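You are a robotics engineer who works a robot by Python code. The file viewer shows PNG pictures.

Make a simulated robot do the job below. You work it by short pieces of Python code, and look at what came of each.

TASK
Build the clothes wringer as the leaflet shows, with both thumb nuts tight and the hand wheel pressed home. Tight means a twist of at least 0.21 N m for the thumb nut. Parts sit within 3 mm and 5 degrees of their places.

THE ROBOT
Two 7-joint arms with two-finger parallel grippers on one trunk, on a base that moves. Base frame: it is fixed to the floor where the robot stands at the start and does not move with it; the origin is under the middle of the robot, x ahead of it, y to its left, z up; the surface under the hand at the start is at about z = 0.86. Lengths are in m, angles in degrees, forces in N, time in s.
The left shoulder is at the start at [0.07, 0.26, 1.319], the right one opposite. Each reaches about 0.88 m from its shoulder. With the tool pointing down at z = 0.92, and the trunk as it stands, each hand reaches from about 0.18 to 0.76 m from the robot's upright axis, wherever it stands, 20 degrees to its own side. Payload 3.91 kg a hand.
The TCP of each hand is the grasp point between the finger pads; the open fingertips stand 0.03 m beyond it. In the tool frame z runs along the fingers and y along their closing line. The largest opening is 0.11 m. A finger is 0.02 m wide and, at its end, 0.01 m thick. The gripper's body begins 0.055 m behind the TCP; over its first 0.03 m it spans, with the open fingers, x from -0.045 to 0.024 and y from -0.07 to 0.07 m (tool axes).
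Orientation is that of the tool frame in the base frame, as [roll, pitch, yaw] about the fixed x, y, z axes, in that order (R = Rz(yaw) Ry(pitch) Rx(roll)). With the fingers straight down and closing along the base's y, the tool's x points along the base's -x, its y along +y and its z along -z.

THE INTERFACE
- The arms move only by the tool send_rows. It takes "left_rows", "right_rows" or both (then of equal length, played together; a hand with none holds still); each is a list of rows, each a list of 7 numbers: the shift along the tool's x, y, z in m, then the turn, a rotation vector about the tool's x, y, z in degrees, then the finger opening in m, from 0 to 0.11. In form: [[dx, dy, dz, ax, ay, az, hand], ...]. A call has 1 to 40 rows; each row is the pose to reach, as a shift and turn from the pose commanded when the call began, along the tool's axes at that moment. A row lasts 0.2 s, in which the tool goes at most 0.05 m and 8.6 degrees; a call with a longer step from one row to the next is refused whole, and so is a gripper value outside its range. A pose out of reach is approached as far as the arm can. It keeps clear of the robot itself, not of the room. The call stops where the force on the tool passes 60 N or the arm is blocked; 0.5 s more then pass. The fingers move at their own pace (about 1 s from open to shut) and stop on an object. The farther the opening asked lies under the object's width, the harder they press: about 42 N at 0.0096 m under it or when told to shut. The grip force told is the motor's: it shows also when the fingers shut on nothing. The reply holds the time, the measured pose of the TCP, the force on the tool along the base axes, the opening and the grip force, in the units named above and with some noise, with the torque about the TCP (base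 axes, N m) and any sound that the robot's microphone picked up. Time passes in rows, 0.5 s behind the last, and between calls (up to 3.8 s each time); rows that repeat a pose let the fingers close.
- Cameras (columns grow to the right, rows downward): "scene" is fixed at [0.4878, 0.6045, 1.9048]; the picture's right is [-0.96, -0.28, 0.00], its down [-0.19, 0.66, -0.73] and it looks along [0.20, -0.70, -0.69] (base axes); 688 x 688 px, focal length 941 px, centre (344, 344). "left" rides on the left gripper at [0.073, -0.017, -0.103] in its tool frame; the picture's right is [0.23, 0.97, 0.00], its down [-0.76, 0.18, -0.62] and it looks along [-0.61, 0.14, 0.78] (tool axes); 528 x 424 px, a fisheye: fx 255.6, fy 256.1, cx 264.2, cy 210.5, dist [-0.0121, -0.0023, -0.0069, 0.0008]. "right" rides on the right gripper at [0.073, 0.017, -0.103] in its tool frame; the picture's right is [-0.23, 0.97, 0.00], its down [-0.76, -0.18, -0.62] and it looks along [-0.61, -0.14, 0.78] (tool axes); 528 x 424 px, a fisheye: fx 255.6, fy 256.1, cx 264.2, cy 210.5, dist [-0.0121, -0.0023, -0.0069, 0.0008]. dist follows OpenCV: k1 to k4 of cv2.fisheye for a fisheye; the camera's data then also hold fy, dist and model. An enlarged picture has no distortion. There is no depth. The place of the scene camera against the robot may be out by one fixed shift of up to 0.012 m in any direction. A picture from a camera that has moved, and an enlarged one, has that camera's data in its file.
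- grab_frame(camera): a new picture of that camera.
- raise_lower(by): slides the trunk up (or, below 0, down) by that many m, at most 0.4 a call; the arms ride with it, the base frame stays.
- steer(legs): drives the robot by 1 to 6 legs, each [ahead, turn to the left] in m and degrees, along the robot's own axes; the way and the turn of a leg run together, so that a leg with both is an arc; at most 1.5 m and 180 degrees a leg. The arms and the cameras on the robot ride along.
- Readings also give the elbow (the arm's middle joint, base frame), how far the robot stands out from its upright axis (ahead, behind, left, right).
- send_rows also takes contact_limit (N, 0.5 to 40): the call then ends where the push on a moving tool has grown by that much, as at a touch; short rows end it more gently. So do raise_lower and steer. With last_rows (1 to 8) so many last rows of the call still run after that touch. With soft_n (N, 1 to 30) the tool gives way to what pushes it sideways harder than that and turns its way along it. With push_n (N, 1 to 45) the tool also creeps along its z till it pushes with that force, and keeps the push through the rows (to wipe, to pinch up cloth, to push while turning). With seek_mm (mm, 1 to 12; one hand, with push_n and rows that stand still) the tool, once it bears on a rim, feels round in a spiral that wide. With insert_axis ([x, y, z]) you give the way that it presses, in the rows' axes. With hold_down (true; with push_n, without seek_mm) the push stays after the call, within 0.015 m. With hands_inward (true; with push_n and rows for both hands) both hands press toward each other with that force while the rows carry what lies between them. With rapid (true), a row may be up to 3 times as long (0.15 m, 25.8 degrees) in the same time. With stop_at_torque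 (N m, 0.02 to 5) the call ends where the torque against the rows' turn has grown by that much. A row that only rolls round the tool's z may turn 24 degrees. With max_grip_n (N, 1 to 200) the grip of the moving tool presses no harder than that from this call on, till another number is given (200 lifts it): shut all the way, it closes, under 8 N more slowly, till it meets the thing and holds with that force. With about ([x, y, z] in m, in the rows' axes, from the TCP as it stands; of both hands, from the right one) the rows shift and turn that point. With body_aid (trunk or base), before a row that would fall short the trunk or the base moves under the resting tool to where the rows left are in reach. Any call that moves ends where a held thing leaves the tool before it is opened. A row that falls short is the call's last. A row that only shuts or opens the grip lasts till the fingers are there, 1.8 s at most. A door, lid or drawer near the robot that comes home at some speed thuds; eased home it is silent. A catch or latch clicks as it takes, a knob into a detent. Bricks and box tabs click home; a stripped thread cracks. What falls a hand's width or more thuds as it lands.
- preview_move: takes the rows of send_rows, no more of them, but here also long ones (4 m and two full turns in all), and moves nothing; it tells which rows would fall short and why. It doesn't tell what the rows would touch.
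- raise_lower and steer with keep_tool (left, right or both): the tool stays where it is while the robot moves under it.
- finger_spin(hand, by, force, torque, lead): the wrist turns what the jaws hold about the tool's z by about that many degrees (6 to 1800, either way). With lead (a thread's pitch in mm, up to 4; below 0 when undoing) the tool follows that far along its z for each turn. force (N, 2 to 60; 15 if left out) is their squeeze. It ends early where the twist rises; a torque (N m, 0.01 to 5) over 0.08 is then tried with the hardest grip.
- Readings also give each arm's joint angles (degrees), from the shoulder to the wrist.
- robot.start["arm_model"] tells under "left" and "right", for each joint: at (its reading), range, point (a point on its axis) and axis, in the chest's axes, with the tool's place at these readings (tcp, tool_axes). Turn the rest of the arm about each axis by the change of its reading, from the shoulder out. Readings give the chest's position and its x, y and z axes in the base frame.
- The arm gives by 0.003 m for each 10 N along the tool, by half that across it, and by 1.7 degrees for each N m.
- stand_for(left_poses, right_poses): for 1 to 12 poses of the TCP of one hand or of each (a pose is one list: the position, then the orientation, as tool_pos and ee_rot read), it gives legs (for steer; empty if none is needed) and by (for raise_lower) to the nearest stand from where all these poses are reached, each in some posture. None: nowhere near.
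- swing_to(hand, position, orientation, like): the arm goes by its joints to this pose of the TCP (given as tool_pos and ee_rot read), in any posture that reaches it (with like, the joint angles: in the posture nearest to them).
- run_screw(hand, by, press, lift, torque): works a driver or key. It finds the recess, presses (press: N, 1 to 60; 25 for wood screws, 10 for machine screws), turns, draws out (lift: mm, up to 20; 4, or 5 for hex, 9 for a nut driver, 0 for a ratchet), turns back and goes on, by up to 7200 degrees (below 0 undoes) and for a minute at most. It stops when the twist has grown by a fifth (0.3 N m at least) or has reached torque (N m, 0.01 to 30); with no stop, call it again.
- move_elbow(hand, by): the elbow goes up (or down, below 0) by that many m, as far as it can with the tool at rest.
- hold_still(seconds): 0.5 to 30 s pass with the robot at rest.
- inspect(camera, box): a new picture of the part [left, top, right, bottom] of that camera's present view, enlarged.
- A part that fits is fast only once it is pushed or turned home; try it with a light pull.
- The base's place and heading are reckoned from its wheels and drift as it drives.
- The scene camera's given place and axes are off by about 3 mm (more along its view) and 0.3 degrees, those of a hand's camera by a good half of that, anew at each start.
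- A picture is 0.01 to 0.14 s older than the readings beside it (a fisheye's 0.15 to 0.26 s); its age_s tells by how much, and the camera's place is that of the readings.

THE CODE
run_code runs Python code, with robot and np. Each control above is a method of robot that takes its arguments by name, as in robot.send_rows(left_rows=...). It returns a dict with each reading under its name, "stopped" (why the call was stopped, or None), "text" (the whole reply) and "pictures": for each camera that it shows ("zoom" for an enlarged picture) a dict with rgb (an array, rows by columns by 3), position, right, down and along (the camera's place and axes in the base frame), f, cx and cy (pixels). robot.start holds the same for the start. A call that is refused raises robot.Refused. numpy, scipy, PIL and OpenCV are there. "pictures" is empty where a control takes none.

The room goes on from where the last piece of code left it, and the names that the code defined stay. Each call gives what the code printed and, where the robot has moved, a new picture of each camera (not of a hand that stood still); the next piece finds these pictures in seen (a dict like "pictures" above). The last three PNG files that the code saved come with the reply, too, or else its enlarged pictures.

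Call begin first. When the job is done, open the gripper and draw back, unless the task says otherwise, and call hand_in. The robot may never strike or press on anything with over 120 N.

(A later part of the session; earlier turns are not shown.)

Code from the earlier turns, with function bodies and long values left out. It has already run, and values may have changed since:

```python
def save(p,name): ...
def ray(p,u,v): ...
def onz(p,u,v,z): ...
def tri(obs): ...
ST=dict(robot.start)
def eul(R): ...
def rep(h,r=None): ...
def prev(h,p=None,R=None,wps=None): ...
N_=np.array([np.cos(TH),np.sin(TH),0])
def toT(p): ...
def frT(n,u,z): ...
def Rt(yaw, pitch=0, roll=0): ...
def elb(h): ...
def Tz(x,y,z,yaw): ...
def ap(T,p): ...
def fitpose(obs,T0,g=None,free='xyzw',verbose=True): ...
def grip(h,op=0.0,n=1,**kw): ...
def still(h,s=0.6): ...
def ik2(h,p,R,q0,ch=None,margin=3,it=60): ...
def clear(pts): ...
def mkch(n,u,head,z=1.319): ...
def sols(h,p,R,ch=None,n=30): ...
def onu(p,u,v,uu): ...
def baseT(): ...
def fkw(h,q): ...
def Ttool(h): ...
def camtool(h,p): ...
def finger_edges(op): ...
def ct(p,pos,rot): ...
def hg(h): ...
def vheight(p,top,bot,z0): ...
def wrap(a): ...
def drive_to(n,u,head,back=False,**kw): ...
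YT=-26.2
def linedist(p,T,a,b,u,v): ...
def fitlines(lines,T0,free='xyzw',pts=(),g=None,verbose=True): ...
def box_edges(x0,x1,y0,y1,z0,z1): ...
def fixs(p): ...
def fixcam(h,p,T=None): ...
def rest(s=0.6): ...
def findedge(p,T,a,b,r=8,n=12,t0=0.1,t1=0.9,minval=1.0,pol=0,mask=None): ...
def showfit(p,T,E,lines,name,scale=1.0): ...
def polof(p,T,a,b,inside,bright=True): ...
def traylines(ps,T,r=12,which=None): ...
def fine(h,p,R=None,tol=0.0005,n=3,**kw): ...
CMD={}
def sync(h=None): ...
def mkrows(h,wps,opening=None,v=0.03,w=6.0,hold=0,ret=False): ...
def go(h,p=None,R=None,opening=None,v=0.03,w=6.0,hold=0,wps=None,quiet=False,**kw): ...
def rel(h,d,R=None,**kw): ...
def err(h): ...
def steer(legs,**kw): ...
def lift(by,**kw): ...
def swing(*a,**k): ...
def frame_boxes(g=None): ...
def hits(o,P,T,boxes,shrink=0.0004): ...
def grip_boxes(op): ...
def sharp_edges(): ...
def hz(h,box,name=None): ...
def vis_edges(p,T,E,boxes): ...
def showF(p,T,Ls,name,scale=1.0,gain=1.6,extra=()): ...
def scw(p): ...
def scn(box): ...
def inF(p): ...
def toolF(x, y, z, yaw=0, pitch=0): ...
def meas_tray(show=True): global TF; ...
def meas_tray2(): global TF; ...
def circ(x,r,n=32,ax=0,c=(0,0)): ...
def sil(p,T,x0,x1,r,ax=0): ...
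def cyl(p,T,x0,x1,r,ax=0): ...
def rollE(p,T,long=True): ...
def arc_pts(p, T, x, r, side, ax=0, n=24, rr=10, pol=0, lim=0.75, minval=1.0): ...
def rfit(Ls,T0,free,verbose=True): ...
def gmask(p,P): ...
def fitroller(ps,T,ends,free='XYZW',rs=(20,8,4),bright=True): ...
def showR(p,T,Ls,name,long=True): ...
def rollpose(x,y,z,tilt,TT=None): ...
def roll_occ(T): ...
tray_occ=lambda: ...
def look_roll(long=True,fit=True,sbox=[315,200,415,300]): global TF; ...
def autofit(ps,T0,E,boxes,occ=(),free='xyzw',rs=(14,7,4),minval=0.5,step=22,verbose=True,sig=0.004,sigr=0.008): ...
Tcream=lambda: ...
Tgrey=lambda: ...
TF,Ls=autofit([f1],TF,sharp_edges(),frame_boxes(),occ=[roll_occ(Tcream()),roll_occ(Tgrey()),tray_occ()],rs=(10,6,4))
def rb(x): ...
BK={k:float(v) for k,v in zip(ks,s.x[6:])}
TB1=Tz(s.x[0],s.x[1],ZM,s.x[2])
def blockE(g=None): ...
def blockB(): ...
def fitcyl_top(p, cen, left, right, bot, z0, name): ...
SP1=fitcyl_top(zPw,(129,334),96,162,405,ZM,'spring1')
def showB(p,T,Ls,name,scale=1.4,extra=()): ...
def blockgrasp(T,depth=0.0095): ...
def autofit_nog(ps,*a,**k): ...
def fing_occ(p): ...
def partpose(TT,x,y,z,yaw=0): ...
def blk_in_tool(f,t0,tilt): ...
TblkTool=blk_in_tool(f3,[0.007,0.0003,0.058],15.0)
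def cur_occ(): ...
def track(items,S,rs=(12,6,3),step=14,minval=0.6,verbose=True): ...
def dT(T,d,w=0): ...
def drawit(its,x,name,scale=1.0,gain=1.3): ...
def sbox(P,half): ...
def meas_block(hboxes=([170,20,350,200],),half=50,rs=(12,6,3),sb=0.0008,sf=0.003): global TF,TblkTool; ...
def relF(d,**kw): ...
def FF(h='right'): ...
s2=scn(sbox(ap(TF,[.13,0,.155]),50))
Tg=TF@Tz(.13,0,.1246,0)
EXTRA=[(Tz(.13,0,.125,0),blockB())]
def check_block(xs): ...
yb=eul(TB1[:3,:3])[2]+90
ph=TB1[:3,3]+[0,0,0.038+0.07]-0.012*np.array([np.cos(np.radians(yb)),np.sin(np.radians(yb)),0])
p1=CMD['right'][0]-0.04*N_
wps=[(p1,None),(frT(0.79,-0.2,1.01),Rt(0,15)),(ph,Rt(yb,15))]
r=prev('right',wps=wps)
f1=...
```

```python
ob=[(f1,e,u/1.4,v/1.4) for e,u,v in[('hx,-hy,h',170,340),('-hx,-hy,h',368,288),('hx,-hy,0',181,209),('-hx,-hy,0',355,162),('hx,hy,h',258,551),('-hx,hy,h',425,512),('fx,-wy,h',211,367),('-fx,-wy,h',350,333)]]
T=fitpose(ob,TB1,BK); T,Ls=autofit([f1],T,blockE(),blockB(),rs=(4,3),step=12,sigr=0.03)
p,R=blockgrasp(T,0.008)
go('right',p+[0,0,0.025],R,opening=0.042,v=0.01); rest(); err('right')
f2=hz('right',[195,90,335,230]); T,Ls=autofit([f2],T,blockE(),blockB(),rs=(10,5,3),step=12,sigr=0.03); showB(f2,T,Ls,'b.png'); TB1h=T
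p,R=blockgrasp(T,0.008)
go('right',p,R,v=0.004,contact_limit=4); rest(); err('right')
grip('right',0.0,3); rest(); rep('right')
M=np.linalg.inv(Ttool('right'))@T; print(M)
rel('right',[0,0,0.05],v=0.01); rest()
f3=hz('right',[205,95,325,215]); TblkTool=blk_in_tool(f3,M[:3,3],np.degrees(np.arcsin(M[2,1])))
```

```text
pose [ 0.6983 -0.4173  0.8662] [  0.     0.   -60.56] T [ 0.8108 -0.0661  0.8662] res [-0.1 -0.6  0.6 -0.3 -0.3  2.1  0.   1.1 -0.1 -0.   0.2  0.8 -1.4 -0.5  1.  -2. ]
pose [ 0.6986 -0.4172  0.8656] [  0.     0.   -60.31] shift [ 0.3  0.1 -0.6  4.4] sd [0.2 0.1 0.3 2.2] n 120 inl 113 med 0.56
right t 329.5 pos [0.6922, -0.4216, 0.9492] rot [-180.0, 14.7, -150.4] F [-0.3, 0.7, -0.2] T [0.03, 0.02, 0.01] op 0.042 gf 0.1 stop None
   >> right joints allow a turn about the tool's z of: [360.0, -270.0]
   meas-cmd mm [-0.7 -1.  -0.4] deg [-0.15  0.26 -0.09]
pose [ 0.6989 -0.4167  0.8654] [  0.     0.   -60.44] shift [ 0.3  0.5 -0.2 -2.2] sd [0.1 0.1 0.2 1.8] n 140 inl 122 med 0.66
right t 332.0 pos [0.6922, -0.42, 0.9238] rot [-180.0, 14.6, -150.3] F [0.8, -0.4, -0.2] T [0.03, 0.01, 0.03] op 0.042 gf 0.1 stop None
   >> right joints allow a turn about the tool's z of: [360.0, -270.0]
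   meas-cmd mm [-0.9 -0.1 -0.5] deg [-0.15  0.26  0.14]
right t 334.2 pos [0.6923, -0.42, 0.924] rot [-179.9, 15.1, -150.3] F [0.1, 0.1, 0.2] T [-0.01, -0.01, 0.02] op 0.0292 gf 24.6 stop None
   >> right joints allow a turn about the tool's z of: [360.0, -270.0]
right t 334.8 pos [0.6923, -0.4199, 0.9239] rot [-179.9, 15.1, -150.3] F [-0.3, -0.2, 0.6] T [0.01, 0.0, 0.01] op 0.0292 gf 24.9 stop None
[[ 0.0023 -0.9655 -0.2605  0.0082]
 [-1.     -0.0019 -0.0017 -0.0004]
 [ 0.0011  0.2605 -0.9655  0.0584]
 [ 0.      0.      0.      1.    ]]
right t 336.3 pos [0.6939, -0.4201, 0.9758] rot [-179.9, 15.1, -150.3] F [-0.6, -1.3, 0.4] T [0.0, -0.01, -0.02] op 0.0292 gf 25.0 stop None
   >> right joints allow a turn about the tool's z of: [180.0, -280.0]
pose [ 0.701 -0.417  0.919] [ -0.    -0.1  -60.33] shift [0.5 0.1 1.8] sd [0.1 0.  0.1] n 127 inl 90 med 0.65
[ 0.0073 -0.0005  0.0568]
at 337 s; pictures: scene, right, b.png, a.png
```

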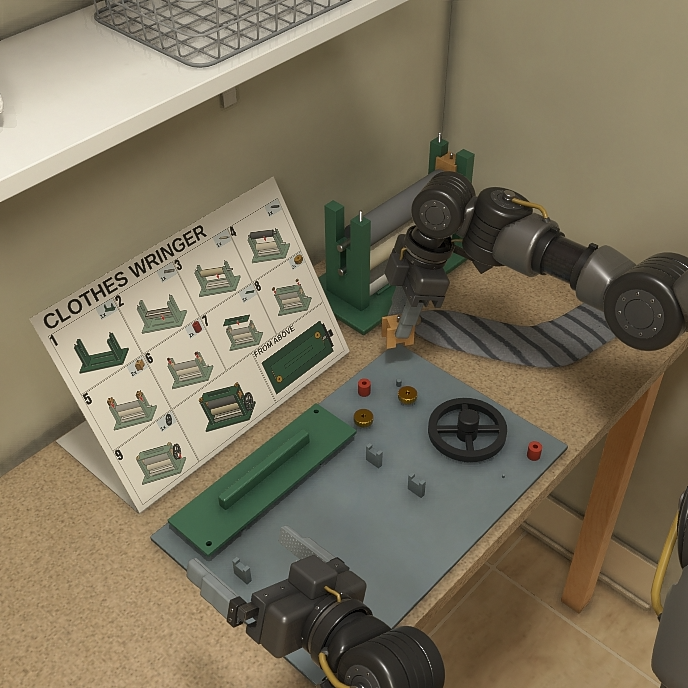

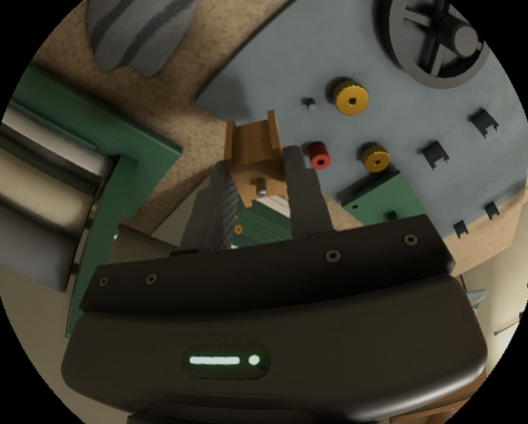

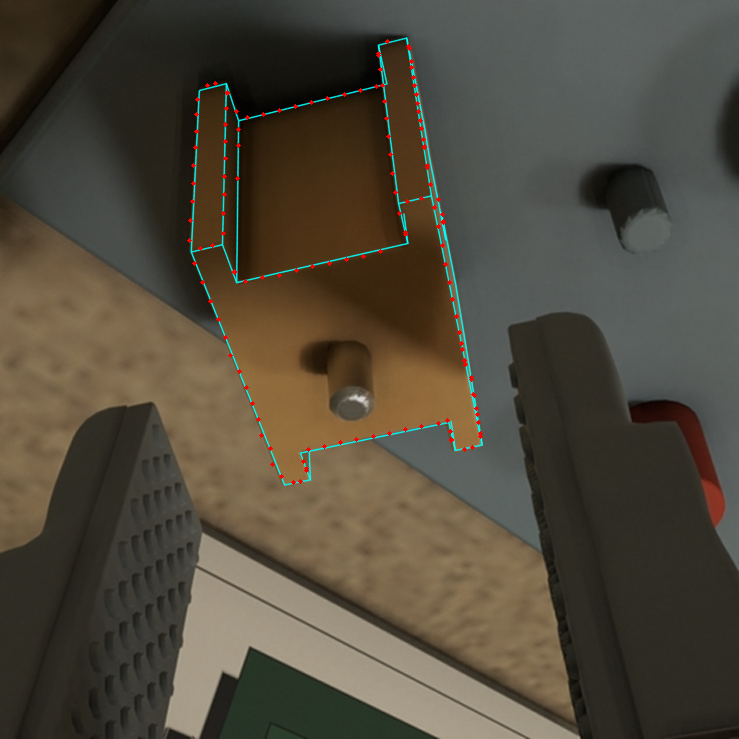

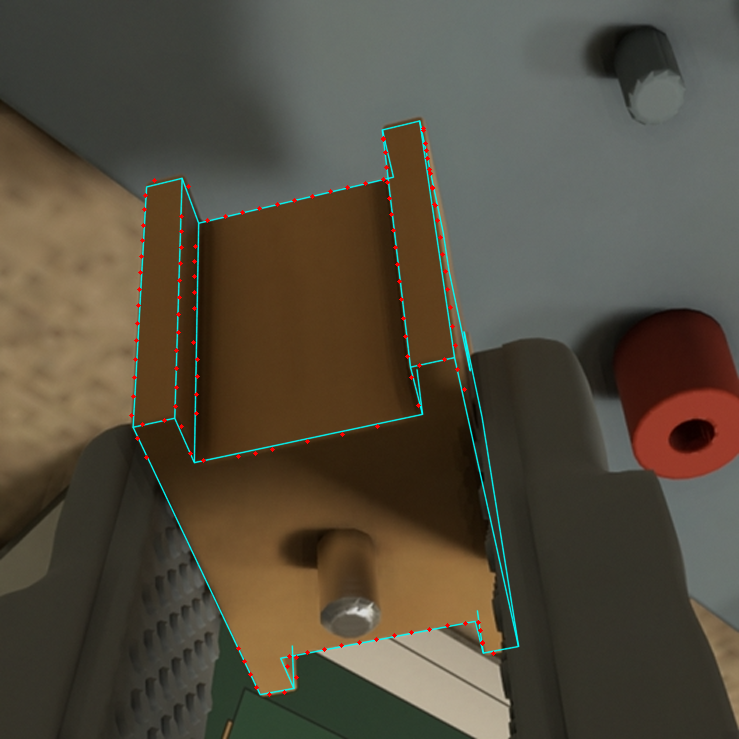

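```python
dn=0.21-baseT()[0][0]
p,R=partpose(TblkTool,-0.09,-0.005-dn,0.21); p1=p-0.03*N_;p1[2]=1.03
wps=[(CMD['right'][0]+[0,0,0.03],None),(p1,R),(p,R)]
r=prev('right',wps=wps)
if 'every row' in r['text']:
    go('right',wps=wps,v=0.02); elb('right')
    steer([[dn,0]],contact_limit=5); rep('right'); print(clear(fkw('right',ST['right_joint angles'])[2]))
    Tb=Ttool('right')@TblkTool; print(inF(Tb[:3,3]))
    f1=hz('right',[200,20,380,200]); showF(f1,TF,[],'a.png',scale=1.4,extra=[(Tb,vis_edges(f1,Tb,blockE(),blockB()),(0,255,255))])
    s2=scn(sbox(Tb[:3,3],60)); showF(s2,TF,[],'c.png',gain=1.2,extra=[(Tb,vis_edges(s2,Tb,blockE(),blockB()),(0,255,255))])
```

```text
every row is in reach
right t 341.0 pos [0.7181, -0.5308, 1.1291] rot [-179.9, 15.0, 152.0] F [-1.2, -0.2, 0.1] T [0.0, 0.0, -0.03] op 0.0292 gf 24.7 stop None
   >> right joints allow a turn about the tool's z of: [250.0, -260.0]
right elbowT [ 0.5349 -0.1765  1.2194] q [53.6, -1.1, -4.7, 59.7, 8.5, -98.5, -1.3]
(array([0.2084, 0.069 ]), -25.3) None [0.767, 0.284, 0.561, 0.323]
right t 343.8 pos [0.7855, -0.5615, 1.1283] rot [-179.9, 15.0, 152.0] F [-0.6, 0.2, -0.7] T [0.0, -0.03, 0.02] op 0.0292 gf 25.5 stop None
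[0.2712 0.1278 0.0333 0.2884]
[-0.0952 -0.0069  0.2102]
at 344 s; pictures: scene, right, left, a.png, c.png
```

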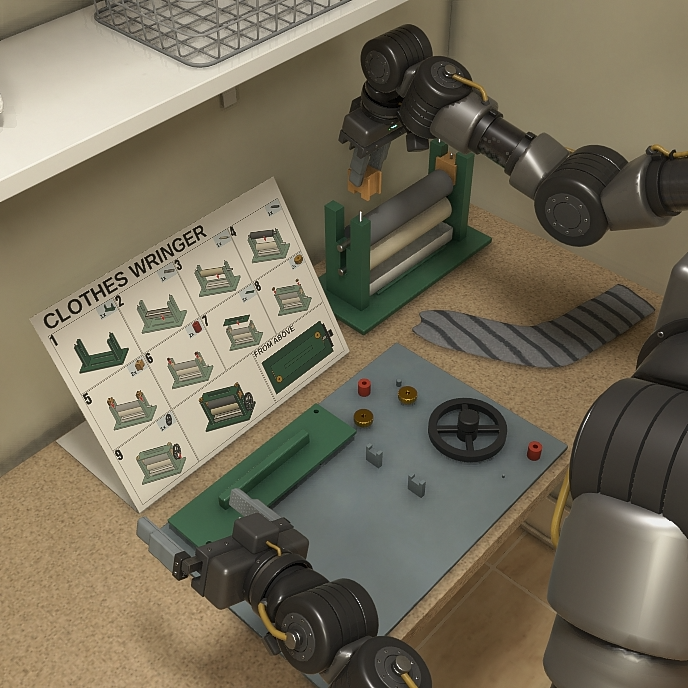

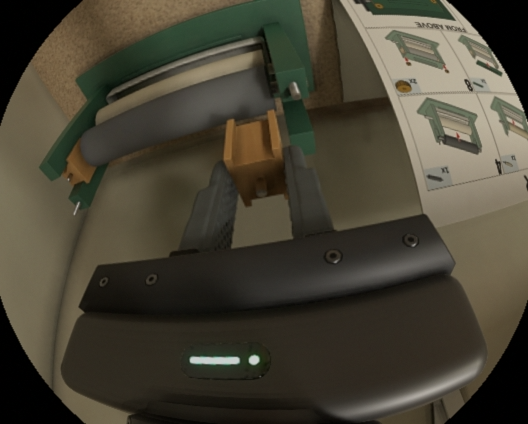

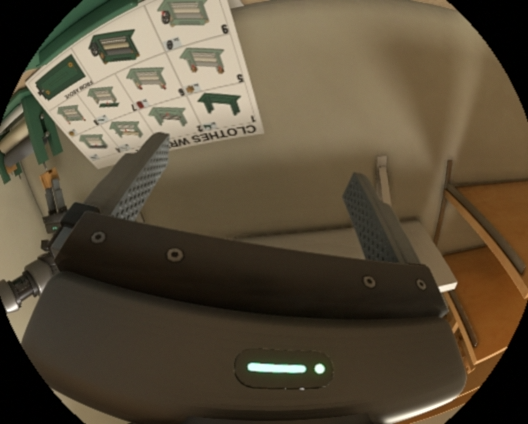

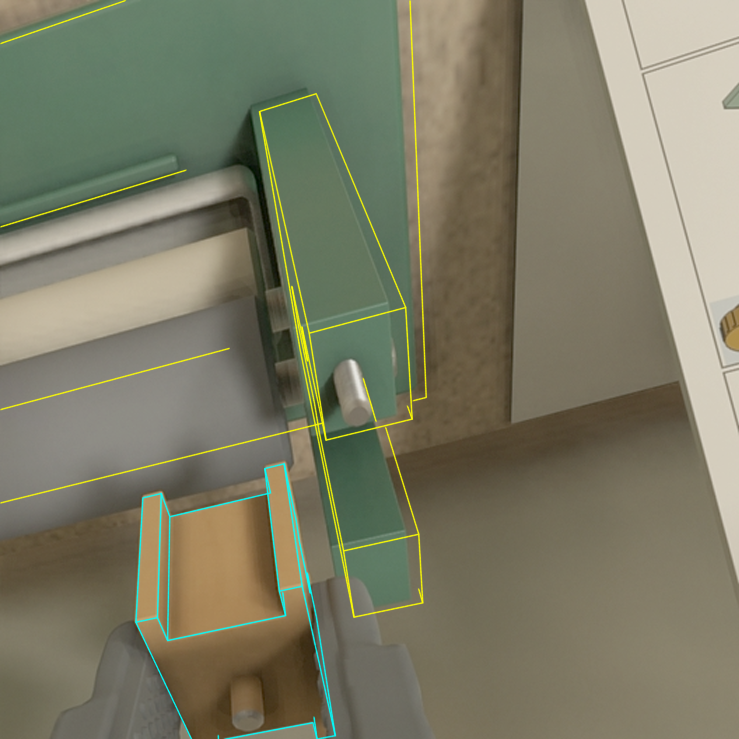

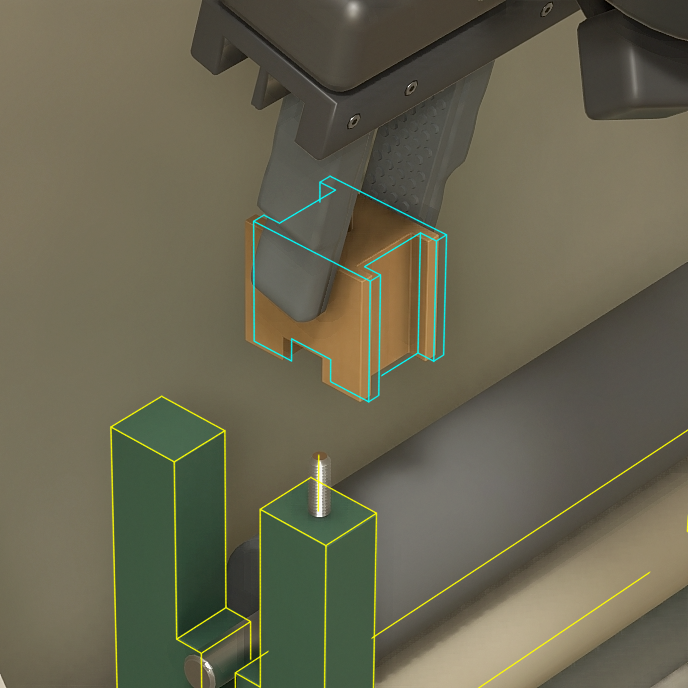

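```python
TF=dT(TF,TF[:3,:3]@[0.0025,-0.001,0])
M=meas_block(hboxes=([200,20,380,200],[30,80,170,220]))
p,R=partpose(TblkTool,-0.13,0,0.209); p2,_=partpose(TblkTool,-0.13,-0.0002,0.189)
go('right',wps=[(p,R)],v=0.005,contact_limit=4,quiet=True); rest(); go('right',p2,R,v=0.003,contact_limit=4); rest(); err('right')
M=meas_block(rs=(10,5,3),sb=0.0003,sf=0.0015)
```

```text
x [-0.  -0.6 -2.  -1.1  0.5  0.2  0.1] sd [0.1 0.1 0.2 0.8 0.2 0.1 0.3] [(73, 61), (47, 41), (65, 65), (80, 79)]
block in frame [-98.4  -6.7 212. ] rot [-0.1 -0.1  0. ]
right t 348.0 pos [0.8071, -0.5388, 1.1058] rot [-179.9, 15.0, 152.0] F [0.0, -0.3, -0.4] T [0.0, 0.01, 0.02] op 0.0292 gf 24.5 stop None
   >> right joints allow a turn about the tool's z of: [240.0, -260.0]
   meas-cmd mm [ 1.1 -1.9  0.6] deg [-0.04  0.13  0.  ]
x [ 0.8 -0.8  0.6  4.2 -0.  -0.  -0.4] sd [0.3 0.2 0.2 2.5 0.1 0.1 0.2] [(61, 54), (49, 41), (77, 74)]
block in frame [-129.1    1.   189.3] rot [-0.1  -0.1  -0.24]
at 349 s; pictures: scene, right, a.png, c.png
```

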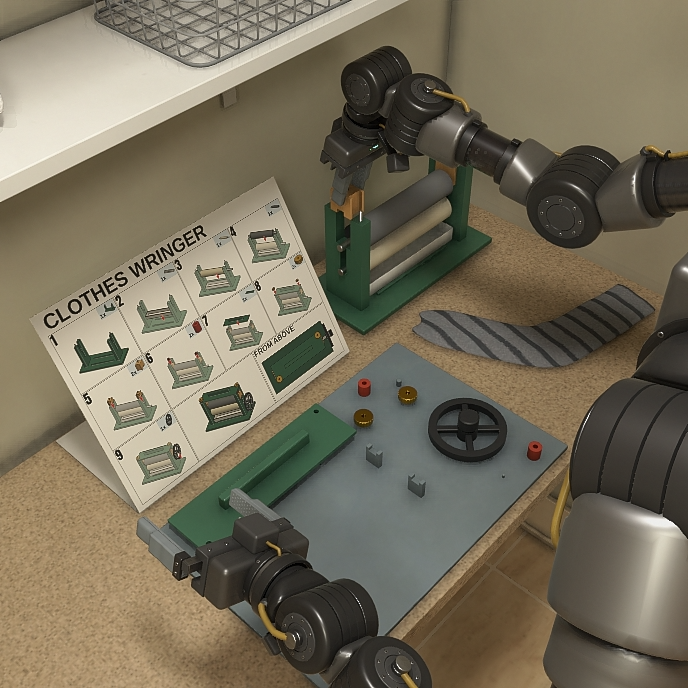

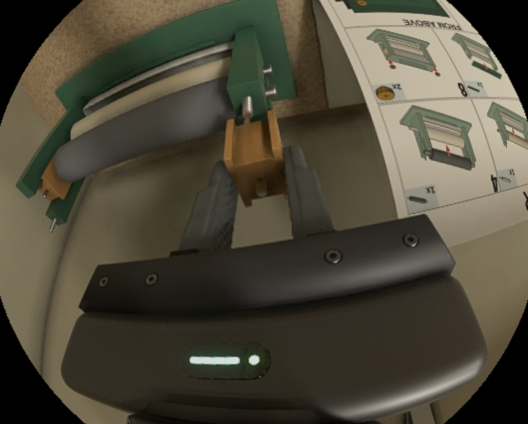

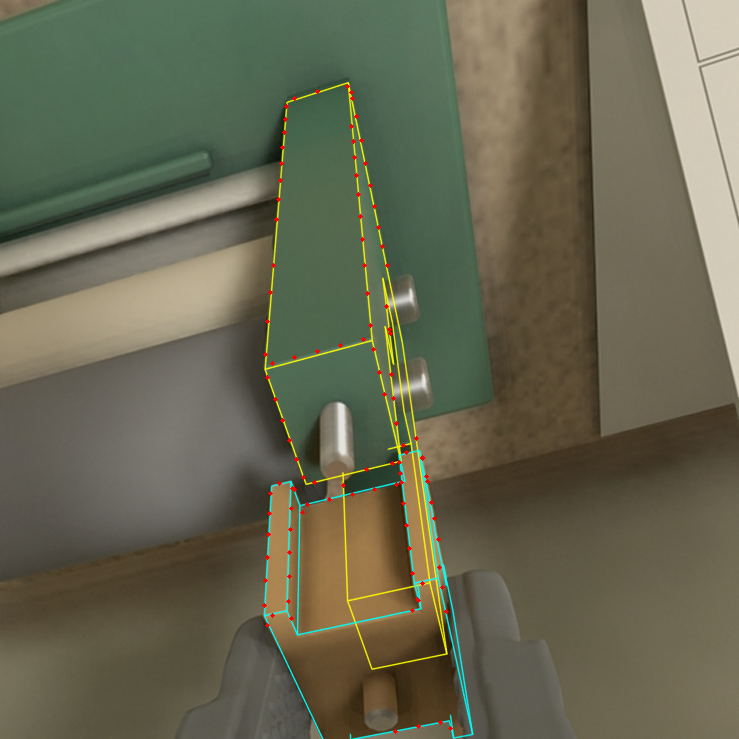

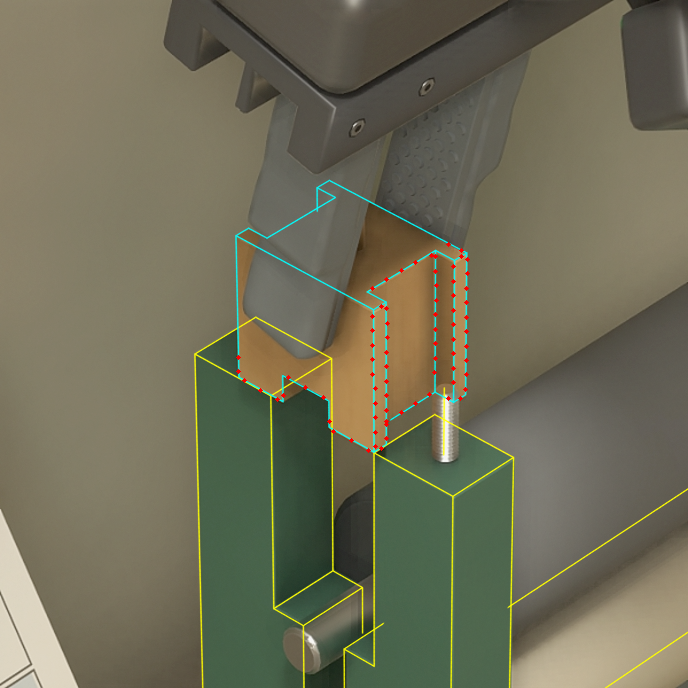

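```python
for k in range(6):
    e=np.array([-0.130,-0.0003])-M[:2,3]
    if np.abs(e).max()>0.00035:
        relF([e[0]*0.8,e[1]*0.8,0.0 if M[2,3]>0.1855 else 0.0005],v=0.001,quiet=True); rest(); M=meas_block(rs=(8,5,3),sb=0.0002,sf=0.0015)
        e=np.array([-0.130,-0.0003])-M[:2,3]
        if np.abs(e).max()>0.0005: continue
    r=relF([0,0,0.177-M[2,3]],v=0.001,contact_limit=5,quiet=True); still('right'); FF(); M=meas_block(rs=(8,5,3),sb=0.0002,sf=0.0015)
    if M[2,3]<0.182: break
```

```text
x [-0.4 -0.4 -0.   2.4 -0.   0.  -0.1] sd [0.3 0.1 0.2 2.4 0.1 0.1 0.2] [(60, 53), (52, 45), (75, 69)]
block in frame [-129.9   -0.9  188.9] rot [-0.1  -0.1  -0.38]
x [-0.1 -0.1  0.  -0.7  0.   0.  -0.1] sd [0.3 0.1 0.2 2.4 0.1 0.1 0.2] [(56, 51), (53, 45), (79, 70)]
block in frame [-130.2   -0.7  188.8] rot [-0.1  -0.1  -0.34]
right t 353.1 pos [0.8058, -0.5364, 1.1017] rot [-179.9, 15.0, 152.0] F [-0.3, 0.6, -0.9] T [0.0, 0.0, -0.01] op 0.0292 gf 24.9 stop stopped in row 9 (right hand): the force on the tool changed by as much as was asked; the commanded pose now lies on the row's line, as far along as the tool got
   >> right joints allow a turn about the tool's z of: [240.0, -260.0] | stopped in row 9 (right hand): the force on the tool changed by as much as was asked; the commanded pose now lies on the row's line, as far along as the tool got
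right t 353.7 pos [0.8057, -0.5365, 1.1016] rot [-179.9, 15.0, 152.0] F [0.3, 1.0, 0.3] T [0.04, 0.02, 0.0] op 0.0292 gf 24.8 stop None
   F frame [-1.  -0.2  0.3] T frame [-0.04  0.03  0.  ]
x [-0.2  0.1  0.1  1.6  0.1  0.  -0. ] sd [0.3 0.1 0.2 2.5 0.1 0.1 0.2] [(58, 56), (44, 36), (75, 64)]
block in frame [-131.    -0.5  185.1] rot [-0.1  -0.1  -0.43]
x [-0.2  0.1  0.1 -0.8  0.1  0.  -0.1] sd [0.3 0.1 0.2 2.5 0.1 0.1 0.2] [(56, 55), (43, 35), (75, 65)]
block in frame [-131.    -0.4  185.1] rot [-0.1  -0.1  -0.38]
x [ 0.1 -1.  -0.  -0.7 -0.   0.  -0.1] sd [0.3 0.1 0.2 2.5 0.1 0.1 0.2] [(55, 53), (47, 39), (81, 68)]
block in frame [-130.4   -0.7  186.6] rot [-0.1  -0.1  -0.34]
right t 358.5 pos [0.8053, -0.5374, 1.0937] rot [-179.9, 15.1, 152.0] F [0.5, -0.1, -0.2] T [0.03, -0.03, 0.02] op 0.0292 gf 25.0 stop None
   F frame [-0.1  0.5 -0.2] T frame [0.01 0.04 0.02]
x [ 0.2  1.2  0.9 -0.8  0.1 -0.  -0. ] sd [0.3 0.1 0.2 2.6 0.1 0.1 0.2] [(57, 54), (43, 37), (63, 58)]
block in frame [-129.7   -0.7  176.4] rot [-0.   -0.1  -0.29]
at 358 s; pictures: scene, right, a.png, c.png
```

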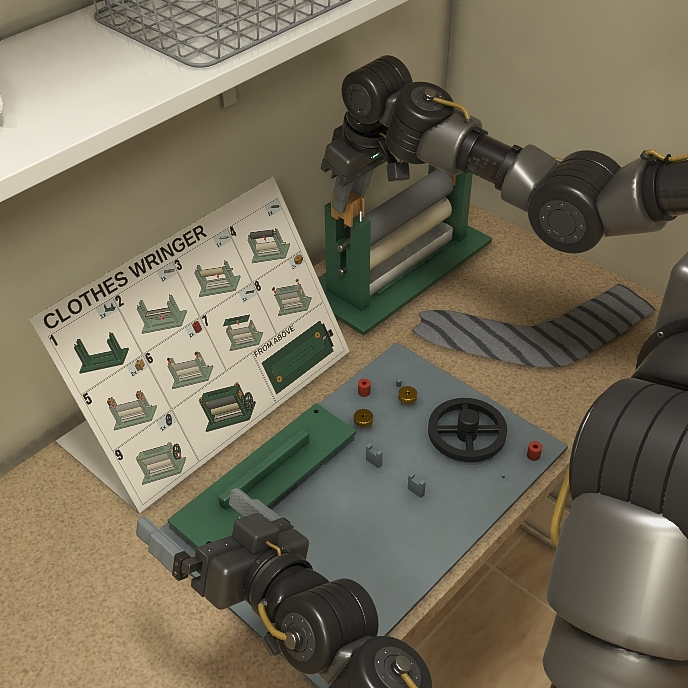

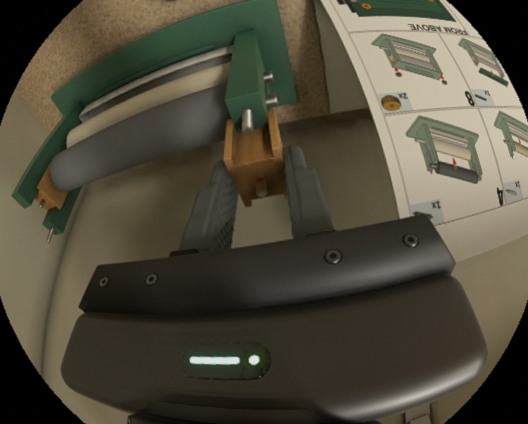

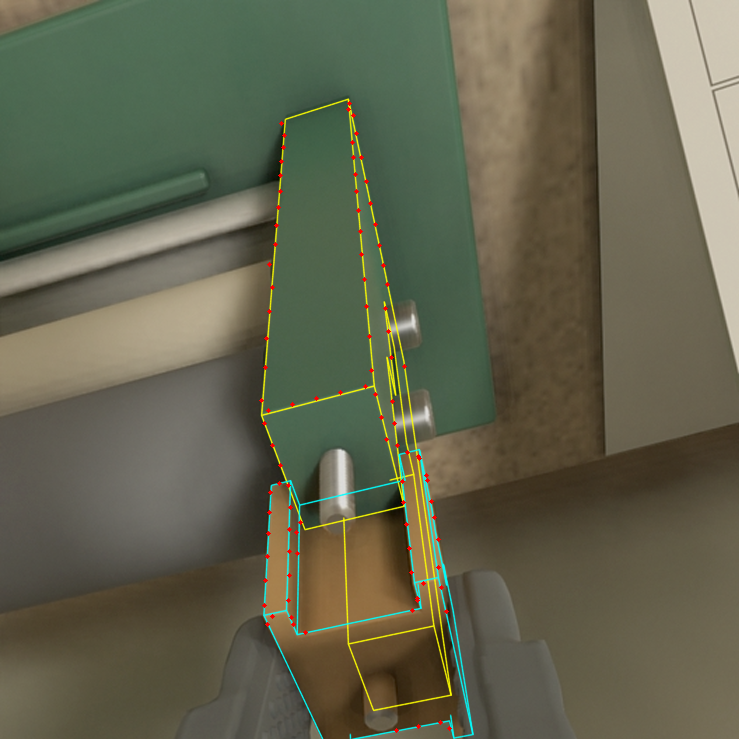

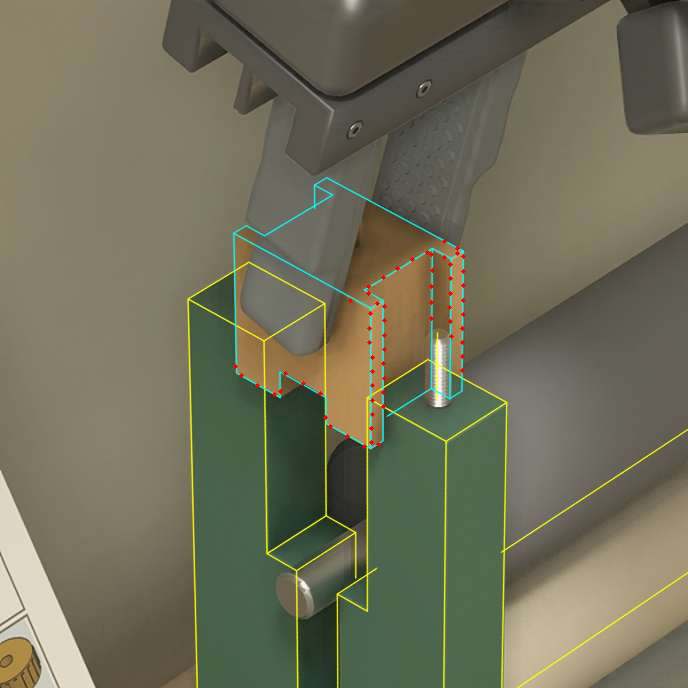

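```python
r=relF([0,0.0003,-0.042],v=0.002,contact_limit=6); still('right'); FF()
if not r['stopped']:
    r=relF([0,0,-0.013],v=0.001,contact_limit=5); still('right'); FF()
zb=inF((Ttool('right')@TblkTool)[:3,3]); print(zb)
if zb[2]<0.131:
    relF([0,0,0.001],v=0.001,quiet=True)
    grip('right',0.040,2)
    relF([0,0,0.05],v=0.008,contact_limit=5); rest()
    EXTRA.append((Tz(-.13,0,.125,0),blockB())); check_block(-1)
```

```text
right t 363.2 pos [0.8051, -0.5386, 1.0521] rot [-179.9, 15.0, 152.0] F [0.2, 1.1, 0.2] T [0.0, -0.01, 0.01] op 0.0292 gf 24.8 stop None
   >> right joints allow a turn about the tool's z of: [230.0, -250.0]
right t 363.8 pos [0.805, -0.5386, 1.0521] rot [-179.9, 15.0, 152.0] F [0.4, 0.4, -0.9] T [0.05, -0.01, 0.01] op 0.0292 gf 24.7 stop None
   F frame [-0.5  0.2 -0.9] T frame [-0.01  0.05  0.01]
right t 366.8 pos [0.8071, -0.5393, 1.0429] rot [-179.9, 15.0, 152.0] F [1.1, 0.0, 0.1] T [0.02, 0.0, -0.04] op 0.0292 gf 25.1 stop stopped in row 12 (right hand): the force on the tool changed by as much as was asked; the commanded pose now lies on the row's line, as far along as the tool got
   >> right joints allow a turn about the tool's z of: [230.0, -250.0] | stopped in row 12 (right hand): the force on the tool changed by as much as was asked; the commanded pose now lies on the row's line, as far along as the tool got
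right t 367.4 pos [0.8074, -0.5388, 1.0429] rot [-179.9, 15.0, 152.0] F [-1.4, -1.0, 0.9] T [0.0, 0.01, 0.02] op 0.0292 gf 25.0 stop None
   F frame [ 1.5 -0.8  0.9] T frame [-0.01 -0.    0.02]
[-0.1294  0.0017  0.1256]
right t 368.5 pos [0.8064, -0.5375, 1.0442] rot [-179.9, 15.0, 152.0] F [0.0, 0.1, -0.8] T [0.0, 0.01, 0.02] op 0.0406 gf 0.0 stop None
   >> right joints allow a turn about the tool's z of: [230.0, -250.0]
right t 370.9 pos [0.807, -0.5373, 1.0939] rot [-179.9, 15.0, 152.0] F [-0.9, 0.1, 0.2] T [0.02, 0.02, 0.01] op 0.0406 gf 0.1 stop None
   >> right joints allow a turn about the tool's z of: [240.0, -260.0]
x [0.2 0.2 0.7] sd [0.1 0.5 0.4] [(63, 56)]
block in frame [-130.3    0.1  125.7]
at 372 s; pictures: scene, right, c.png
```

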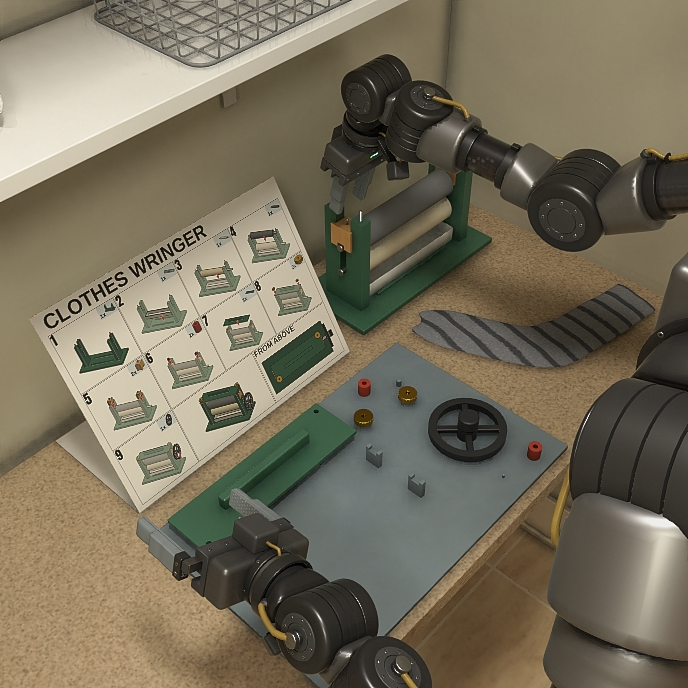

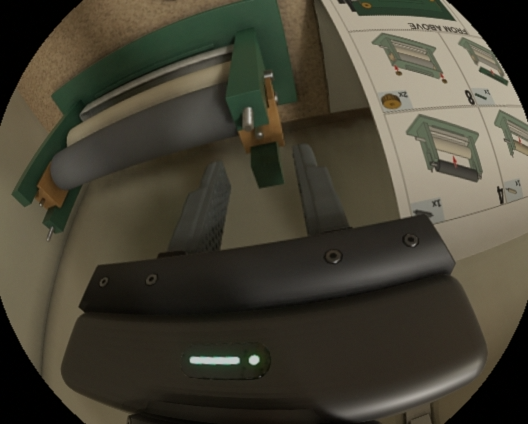

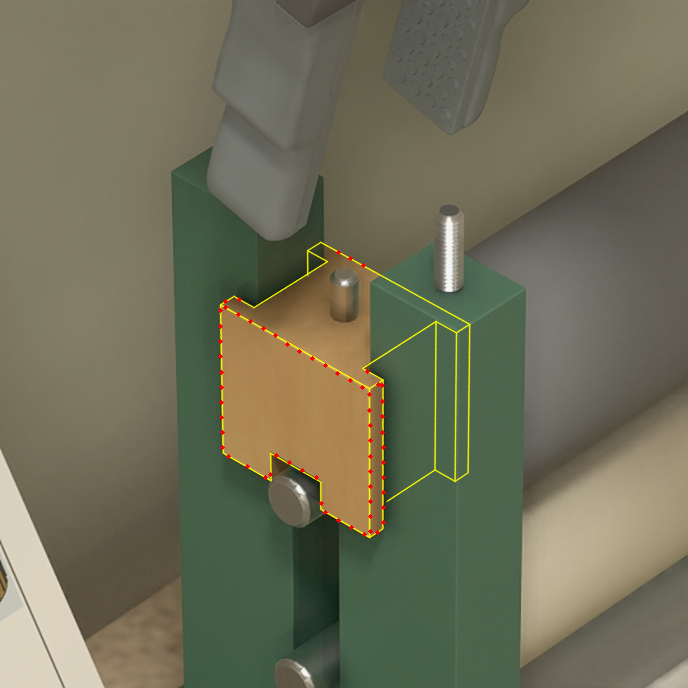

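```python
def tang(r,z,angs,l=0.0008): return [((r*np.cos(a)+l*np.sin(a),r*np.sin(a)-l*np.cos(a),z),(r*np.cos(a)-l*np.sin(a),r*np.sin(a)+l*np.cos(a),z)) for a in angs]
def ringE(r,h,rh=None,n=28,top=True):
    def E(p,T):
        o=ap(np.linalg.inv(T),p['position']); a0=np.arctan2(o[1],o[0]); out=sil(p,T,0,h,r,ax=2)
        if top: out+=tang(r,h,np.linspace(0,2*np.pi,n,endpoint=False))
        out+=tang(r,0,a0+np.linspace(-1.3,1.3,n//2))
        if rh: out+=tang(rh,h,np.linspace(0,2*np.pi,n//2,endpoint=False),0.0005)
        return out
    return E
SPR=dict(r=.0095,h=.020,rh=.0037)
steer([[-0.07,0]])
ZMh=0.866
sp=np.array([SP1[0],SP1[1],ZMh])+[0.0005,-0.005,0]
ph=sp+[0,0,0.02+0.06]-0.012*N_
p1=CMD['right'][0]-0.04*N_; 
wps=[(p1+[0,0,-0.01],None),(frT(0.81,-0.05,1.03),Rt(-20,15)),(ph,Rt(-20,15))]
r=prev('right',wps=wps)
if 'every row' in r['text']:
    go('right',wps=wps,opening=0.036,v=0.02,w=6); rest(); elb('right')
    f1=hz('right',[205,70,315,180]); Ts=Tz(*sp,0)
    drawit([dict(p=f1,T=lambda x:Ts,E=ringE(**SPR))],None,'a.png',1.4,1)
```

```text
(array([0.1358, 0.0721]), -25.2) None [0.776, 0.284, 0.561, 0.323]
every row is in reach
right t 377.3 pos [0.723, -0.3395, 0.9495] rot [-179.8, 14.9, 160.0] F [0.2, -0.6, 0.1] T [-0.01, 0.02, 0.0] op 0.036 gf 0.1 stop None
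   >> right joints allow a turn about the tool's z of: [30.0, -330.0]
right elbowT [ 0.4605 -0.0986  1.1404] q [37.4, -11.9, -18.9, 54.7, 10.6, -79.1, 6.5]
at 378 s; pictures: scene, right, left, a.png
```

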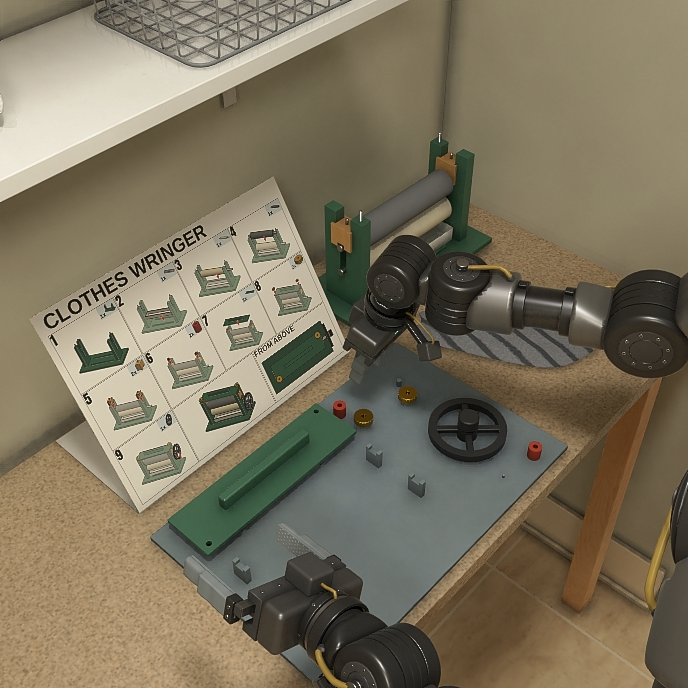

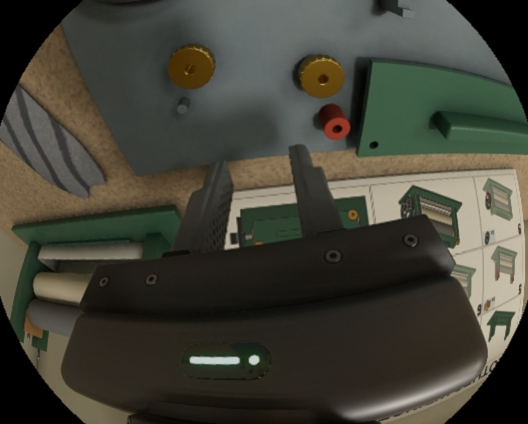

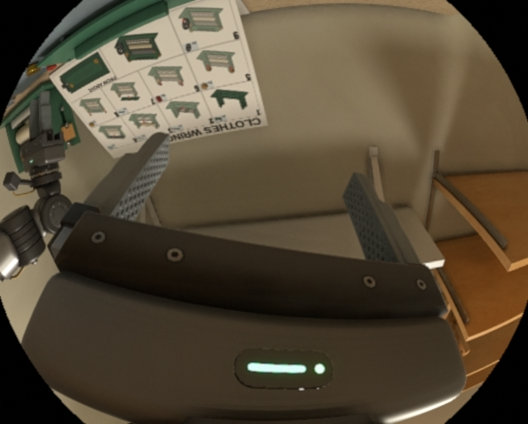

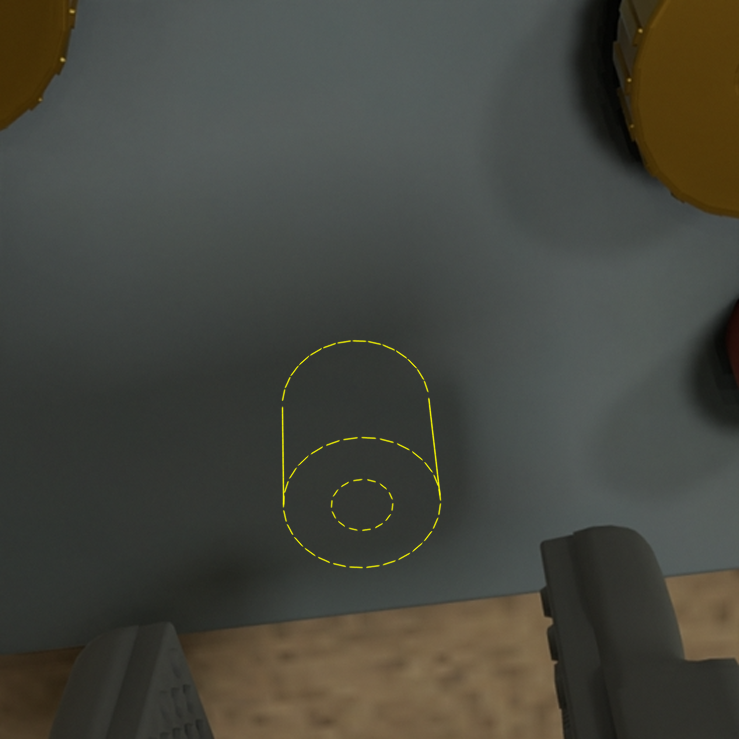

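```python
f0=hg('right'); sp=onz(f0,337,128,ZMh+0.02); print(toT(sp)); sp[2]=ZMh
ph=sp+[0,0,0.02+0.06]-0.012*N_
go('right',ph,Rt(-20,15),opening=0.032,v=0.02); rest(1.0)
f1=hz('right',[205,70,315,180]); Ts=Tz(*sp,0)
it=dict(p=f1,T=lambda x:dT(Ts,x),E=ringE(**SPR),minlen=2,occ=lambda x:[fing_occ(f1)])
x=track([it],[.004,.004,.002],rs=(16,8,4)); drawit([it],x,'a.png',1.4,1); Ts=dT(Ts,x); print(toT(Ts[:3,3]))
s2=scn([300,360,420,450]); save(s2,'b.png')
```

```text
[0.8069 0.0709 0.886 ]
right t 379.8 pos [0.7452, -0.2876, 0.949] rot [-179.9, 14.8, 159.9] F [0.0, -0.8, -0.1] T [-0.02, -0.02, 0.0] op 0.0325 gf 0.2 stop None
   >> right joints allow a turn about the tool's z of: [40.0, -330.0]
x [-2.   0.3  2.4] sd [0.2 0.1 0.4] [(64, 62)]
[0.805  0.0704 0.8684]
at 381 s; pictures: scene, right, a.png, b.png
```

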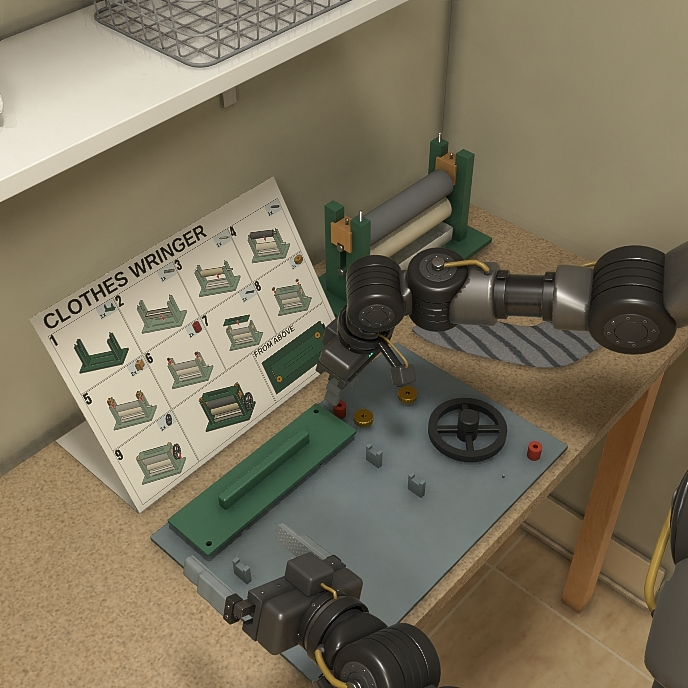

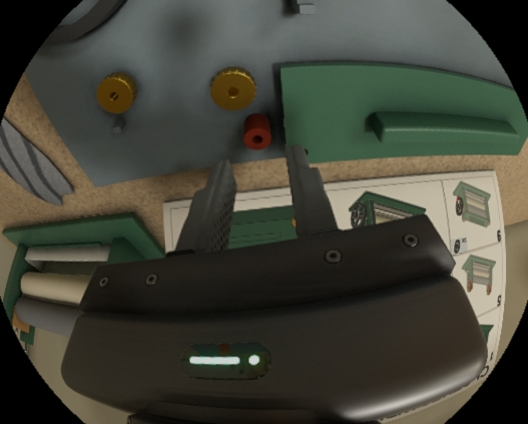

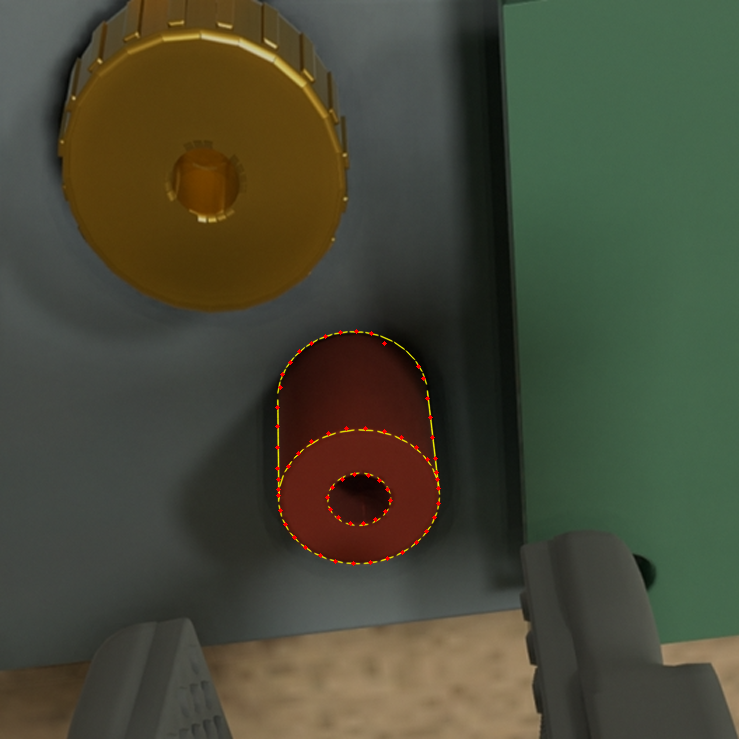

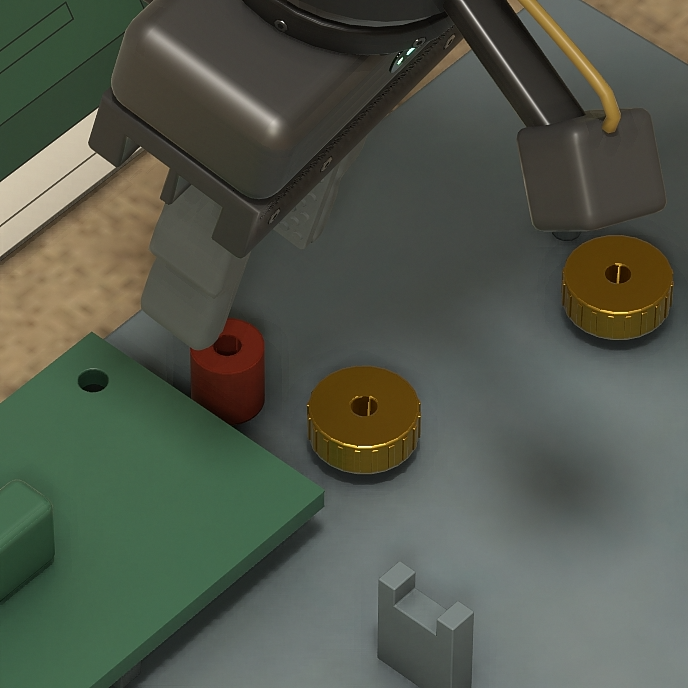

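```python
o,d=ray(s2,227,346); P=Ts[:3,3]+[0,0,.02]; P[2]=0.8875; P=onz(f1,359/1.4,498/1.4,0.8875); off=P-(o+d*((P-o)@d)); print(off)
s2c=dict(s2); s2c['position']=s2['position']+off
f4=hz('right',[250,40,350,140],'a.png')
X,e=tri([(s2c,324,493),(f1,504/1.4,2/1.4)]); print('plate corner',toT(X),e)
X,e=tri([(s2c,364,406),(f1,204/1.4,184/1.4)]); print('nut top',toT(X),e)
print('spring',toT(P))
```

```text
[-0.0002 -0.0029  0.0025]
plate corner [0.7546 0.0907 0.8864] [0.11, 0.11]
nut top [0.7682 0.0599 0.8835] [0.15, 0.15]
spring [0.8055 0.0704 0.8875]
at 381 s; pictures: a.png
```

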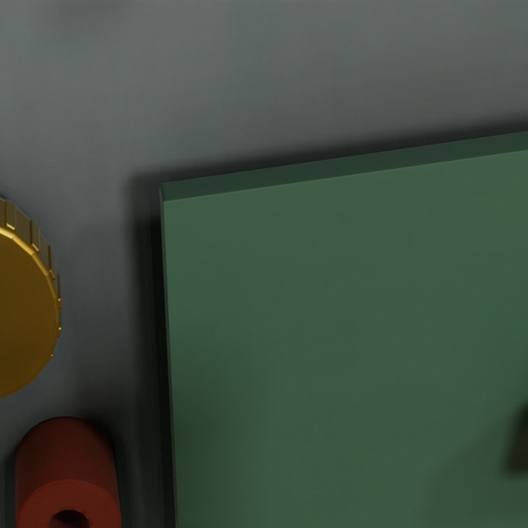

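```python
steer([[0,14]],keep_tool='right'); rep('right')
yS=YT+78; fw=np.array([np.cos(np.radians(yS)),np.sin(np.radians(yS)),0]); RS=Rt(yS,15)
def sleevegrasp(T,R,depth,off=np.zeros(3)): return ap(T,[0,0,SPR['h']-depth])+off-R[:,2]*0.03
p=sleevegrasp(Ts,RS,0.008,0.004*fw)
r=prev('right',wps=[(p+[0,0,0.03],RS),(p,RS)])
if 'every row' in r['text']:
    go('right',p+[0,0,0.03],RS,opening=0.026,v=0.01,w=6); rest(1.0); elb('right'); err('right')
    f1=hz('right',[205,90,315,200])
    it=dict(p=f1,T=lambda x:dT(Ts,x),E=ringE(**SPR),minlen=2,occ=lambda x:[fing_occ(f1)])
    x=track([it],[.004,.004,.002],rs=(20,10,4)); drawit([it],x,'a.png',1.4,1); Ts=dT(Ts,x); print(toT(Ts[:3,3]))
```

```text
(array([0.1394, 0.0678]), -11.6) None [0.665, 0.284, 0.561, 0.323]
right t 384.3 pos [0.7436, -0.2925, 0.9475] rot [179.9, 15.0, 159.3] F [0.0, -0.7, -0.4] T [0.03, 0.02, -0.01] op 0.0325 gf 0.1 stop None
every row is in reach
right t 387.3 pos [0.7515, -0.2961, 0.9393] rot [-179.9, 15.0, -128.3] F [-0.5, 1.1, 0.2] T [-0.04, -0.01, -0.04] op 0.0266 gf 0.1 stop None
   >> right joints allow a turn about the tool's z of: [270.0, -260.0]
right elbowT [ 0.5367 -0.0999  1.1546] q [41.3, -0.3, 5.0, 48.0, -57.0, -77.7, -10.2]
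   meas-cmd mm [ 0.3 -0.5 -0. ] deg [-0.06 -0.08 -0.33]
x [ 2.  -0.8 -0.4] sd [0.2 0.2 0.3] [(59, 57)]
[0.8072 0.0705 0.868 ]
at 388 s; pictures: scene, right, left, a.png
```

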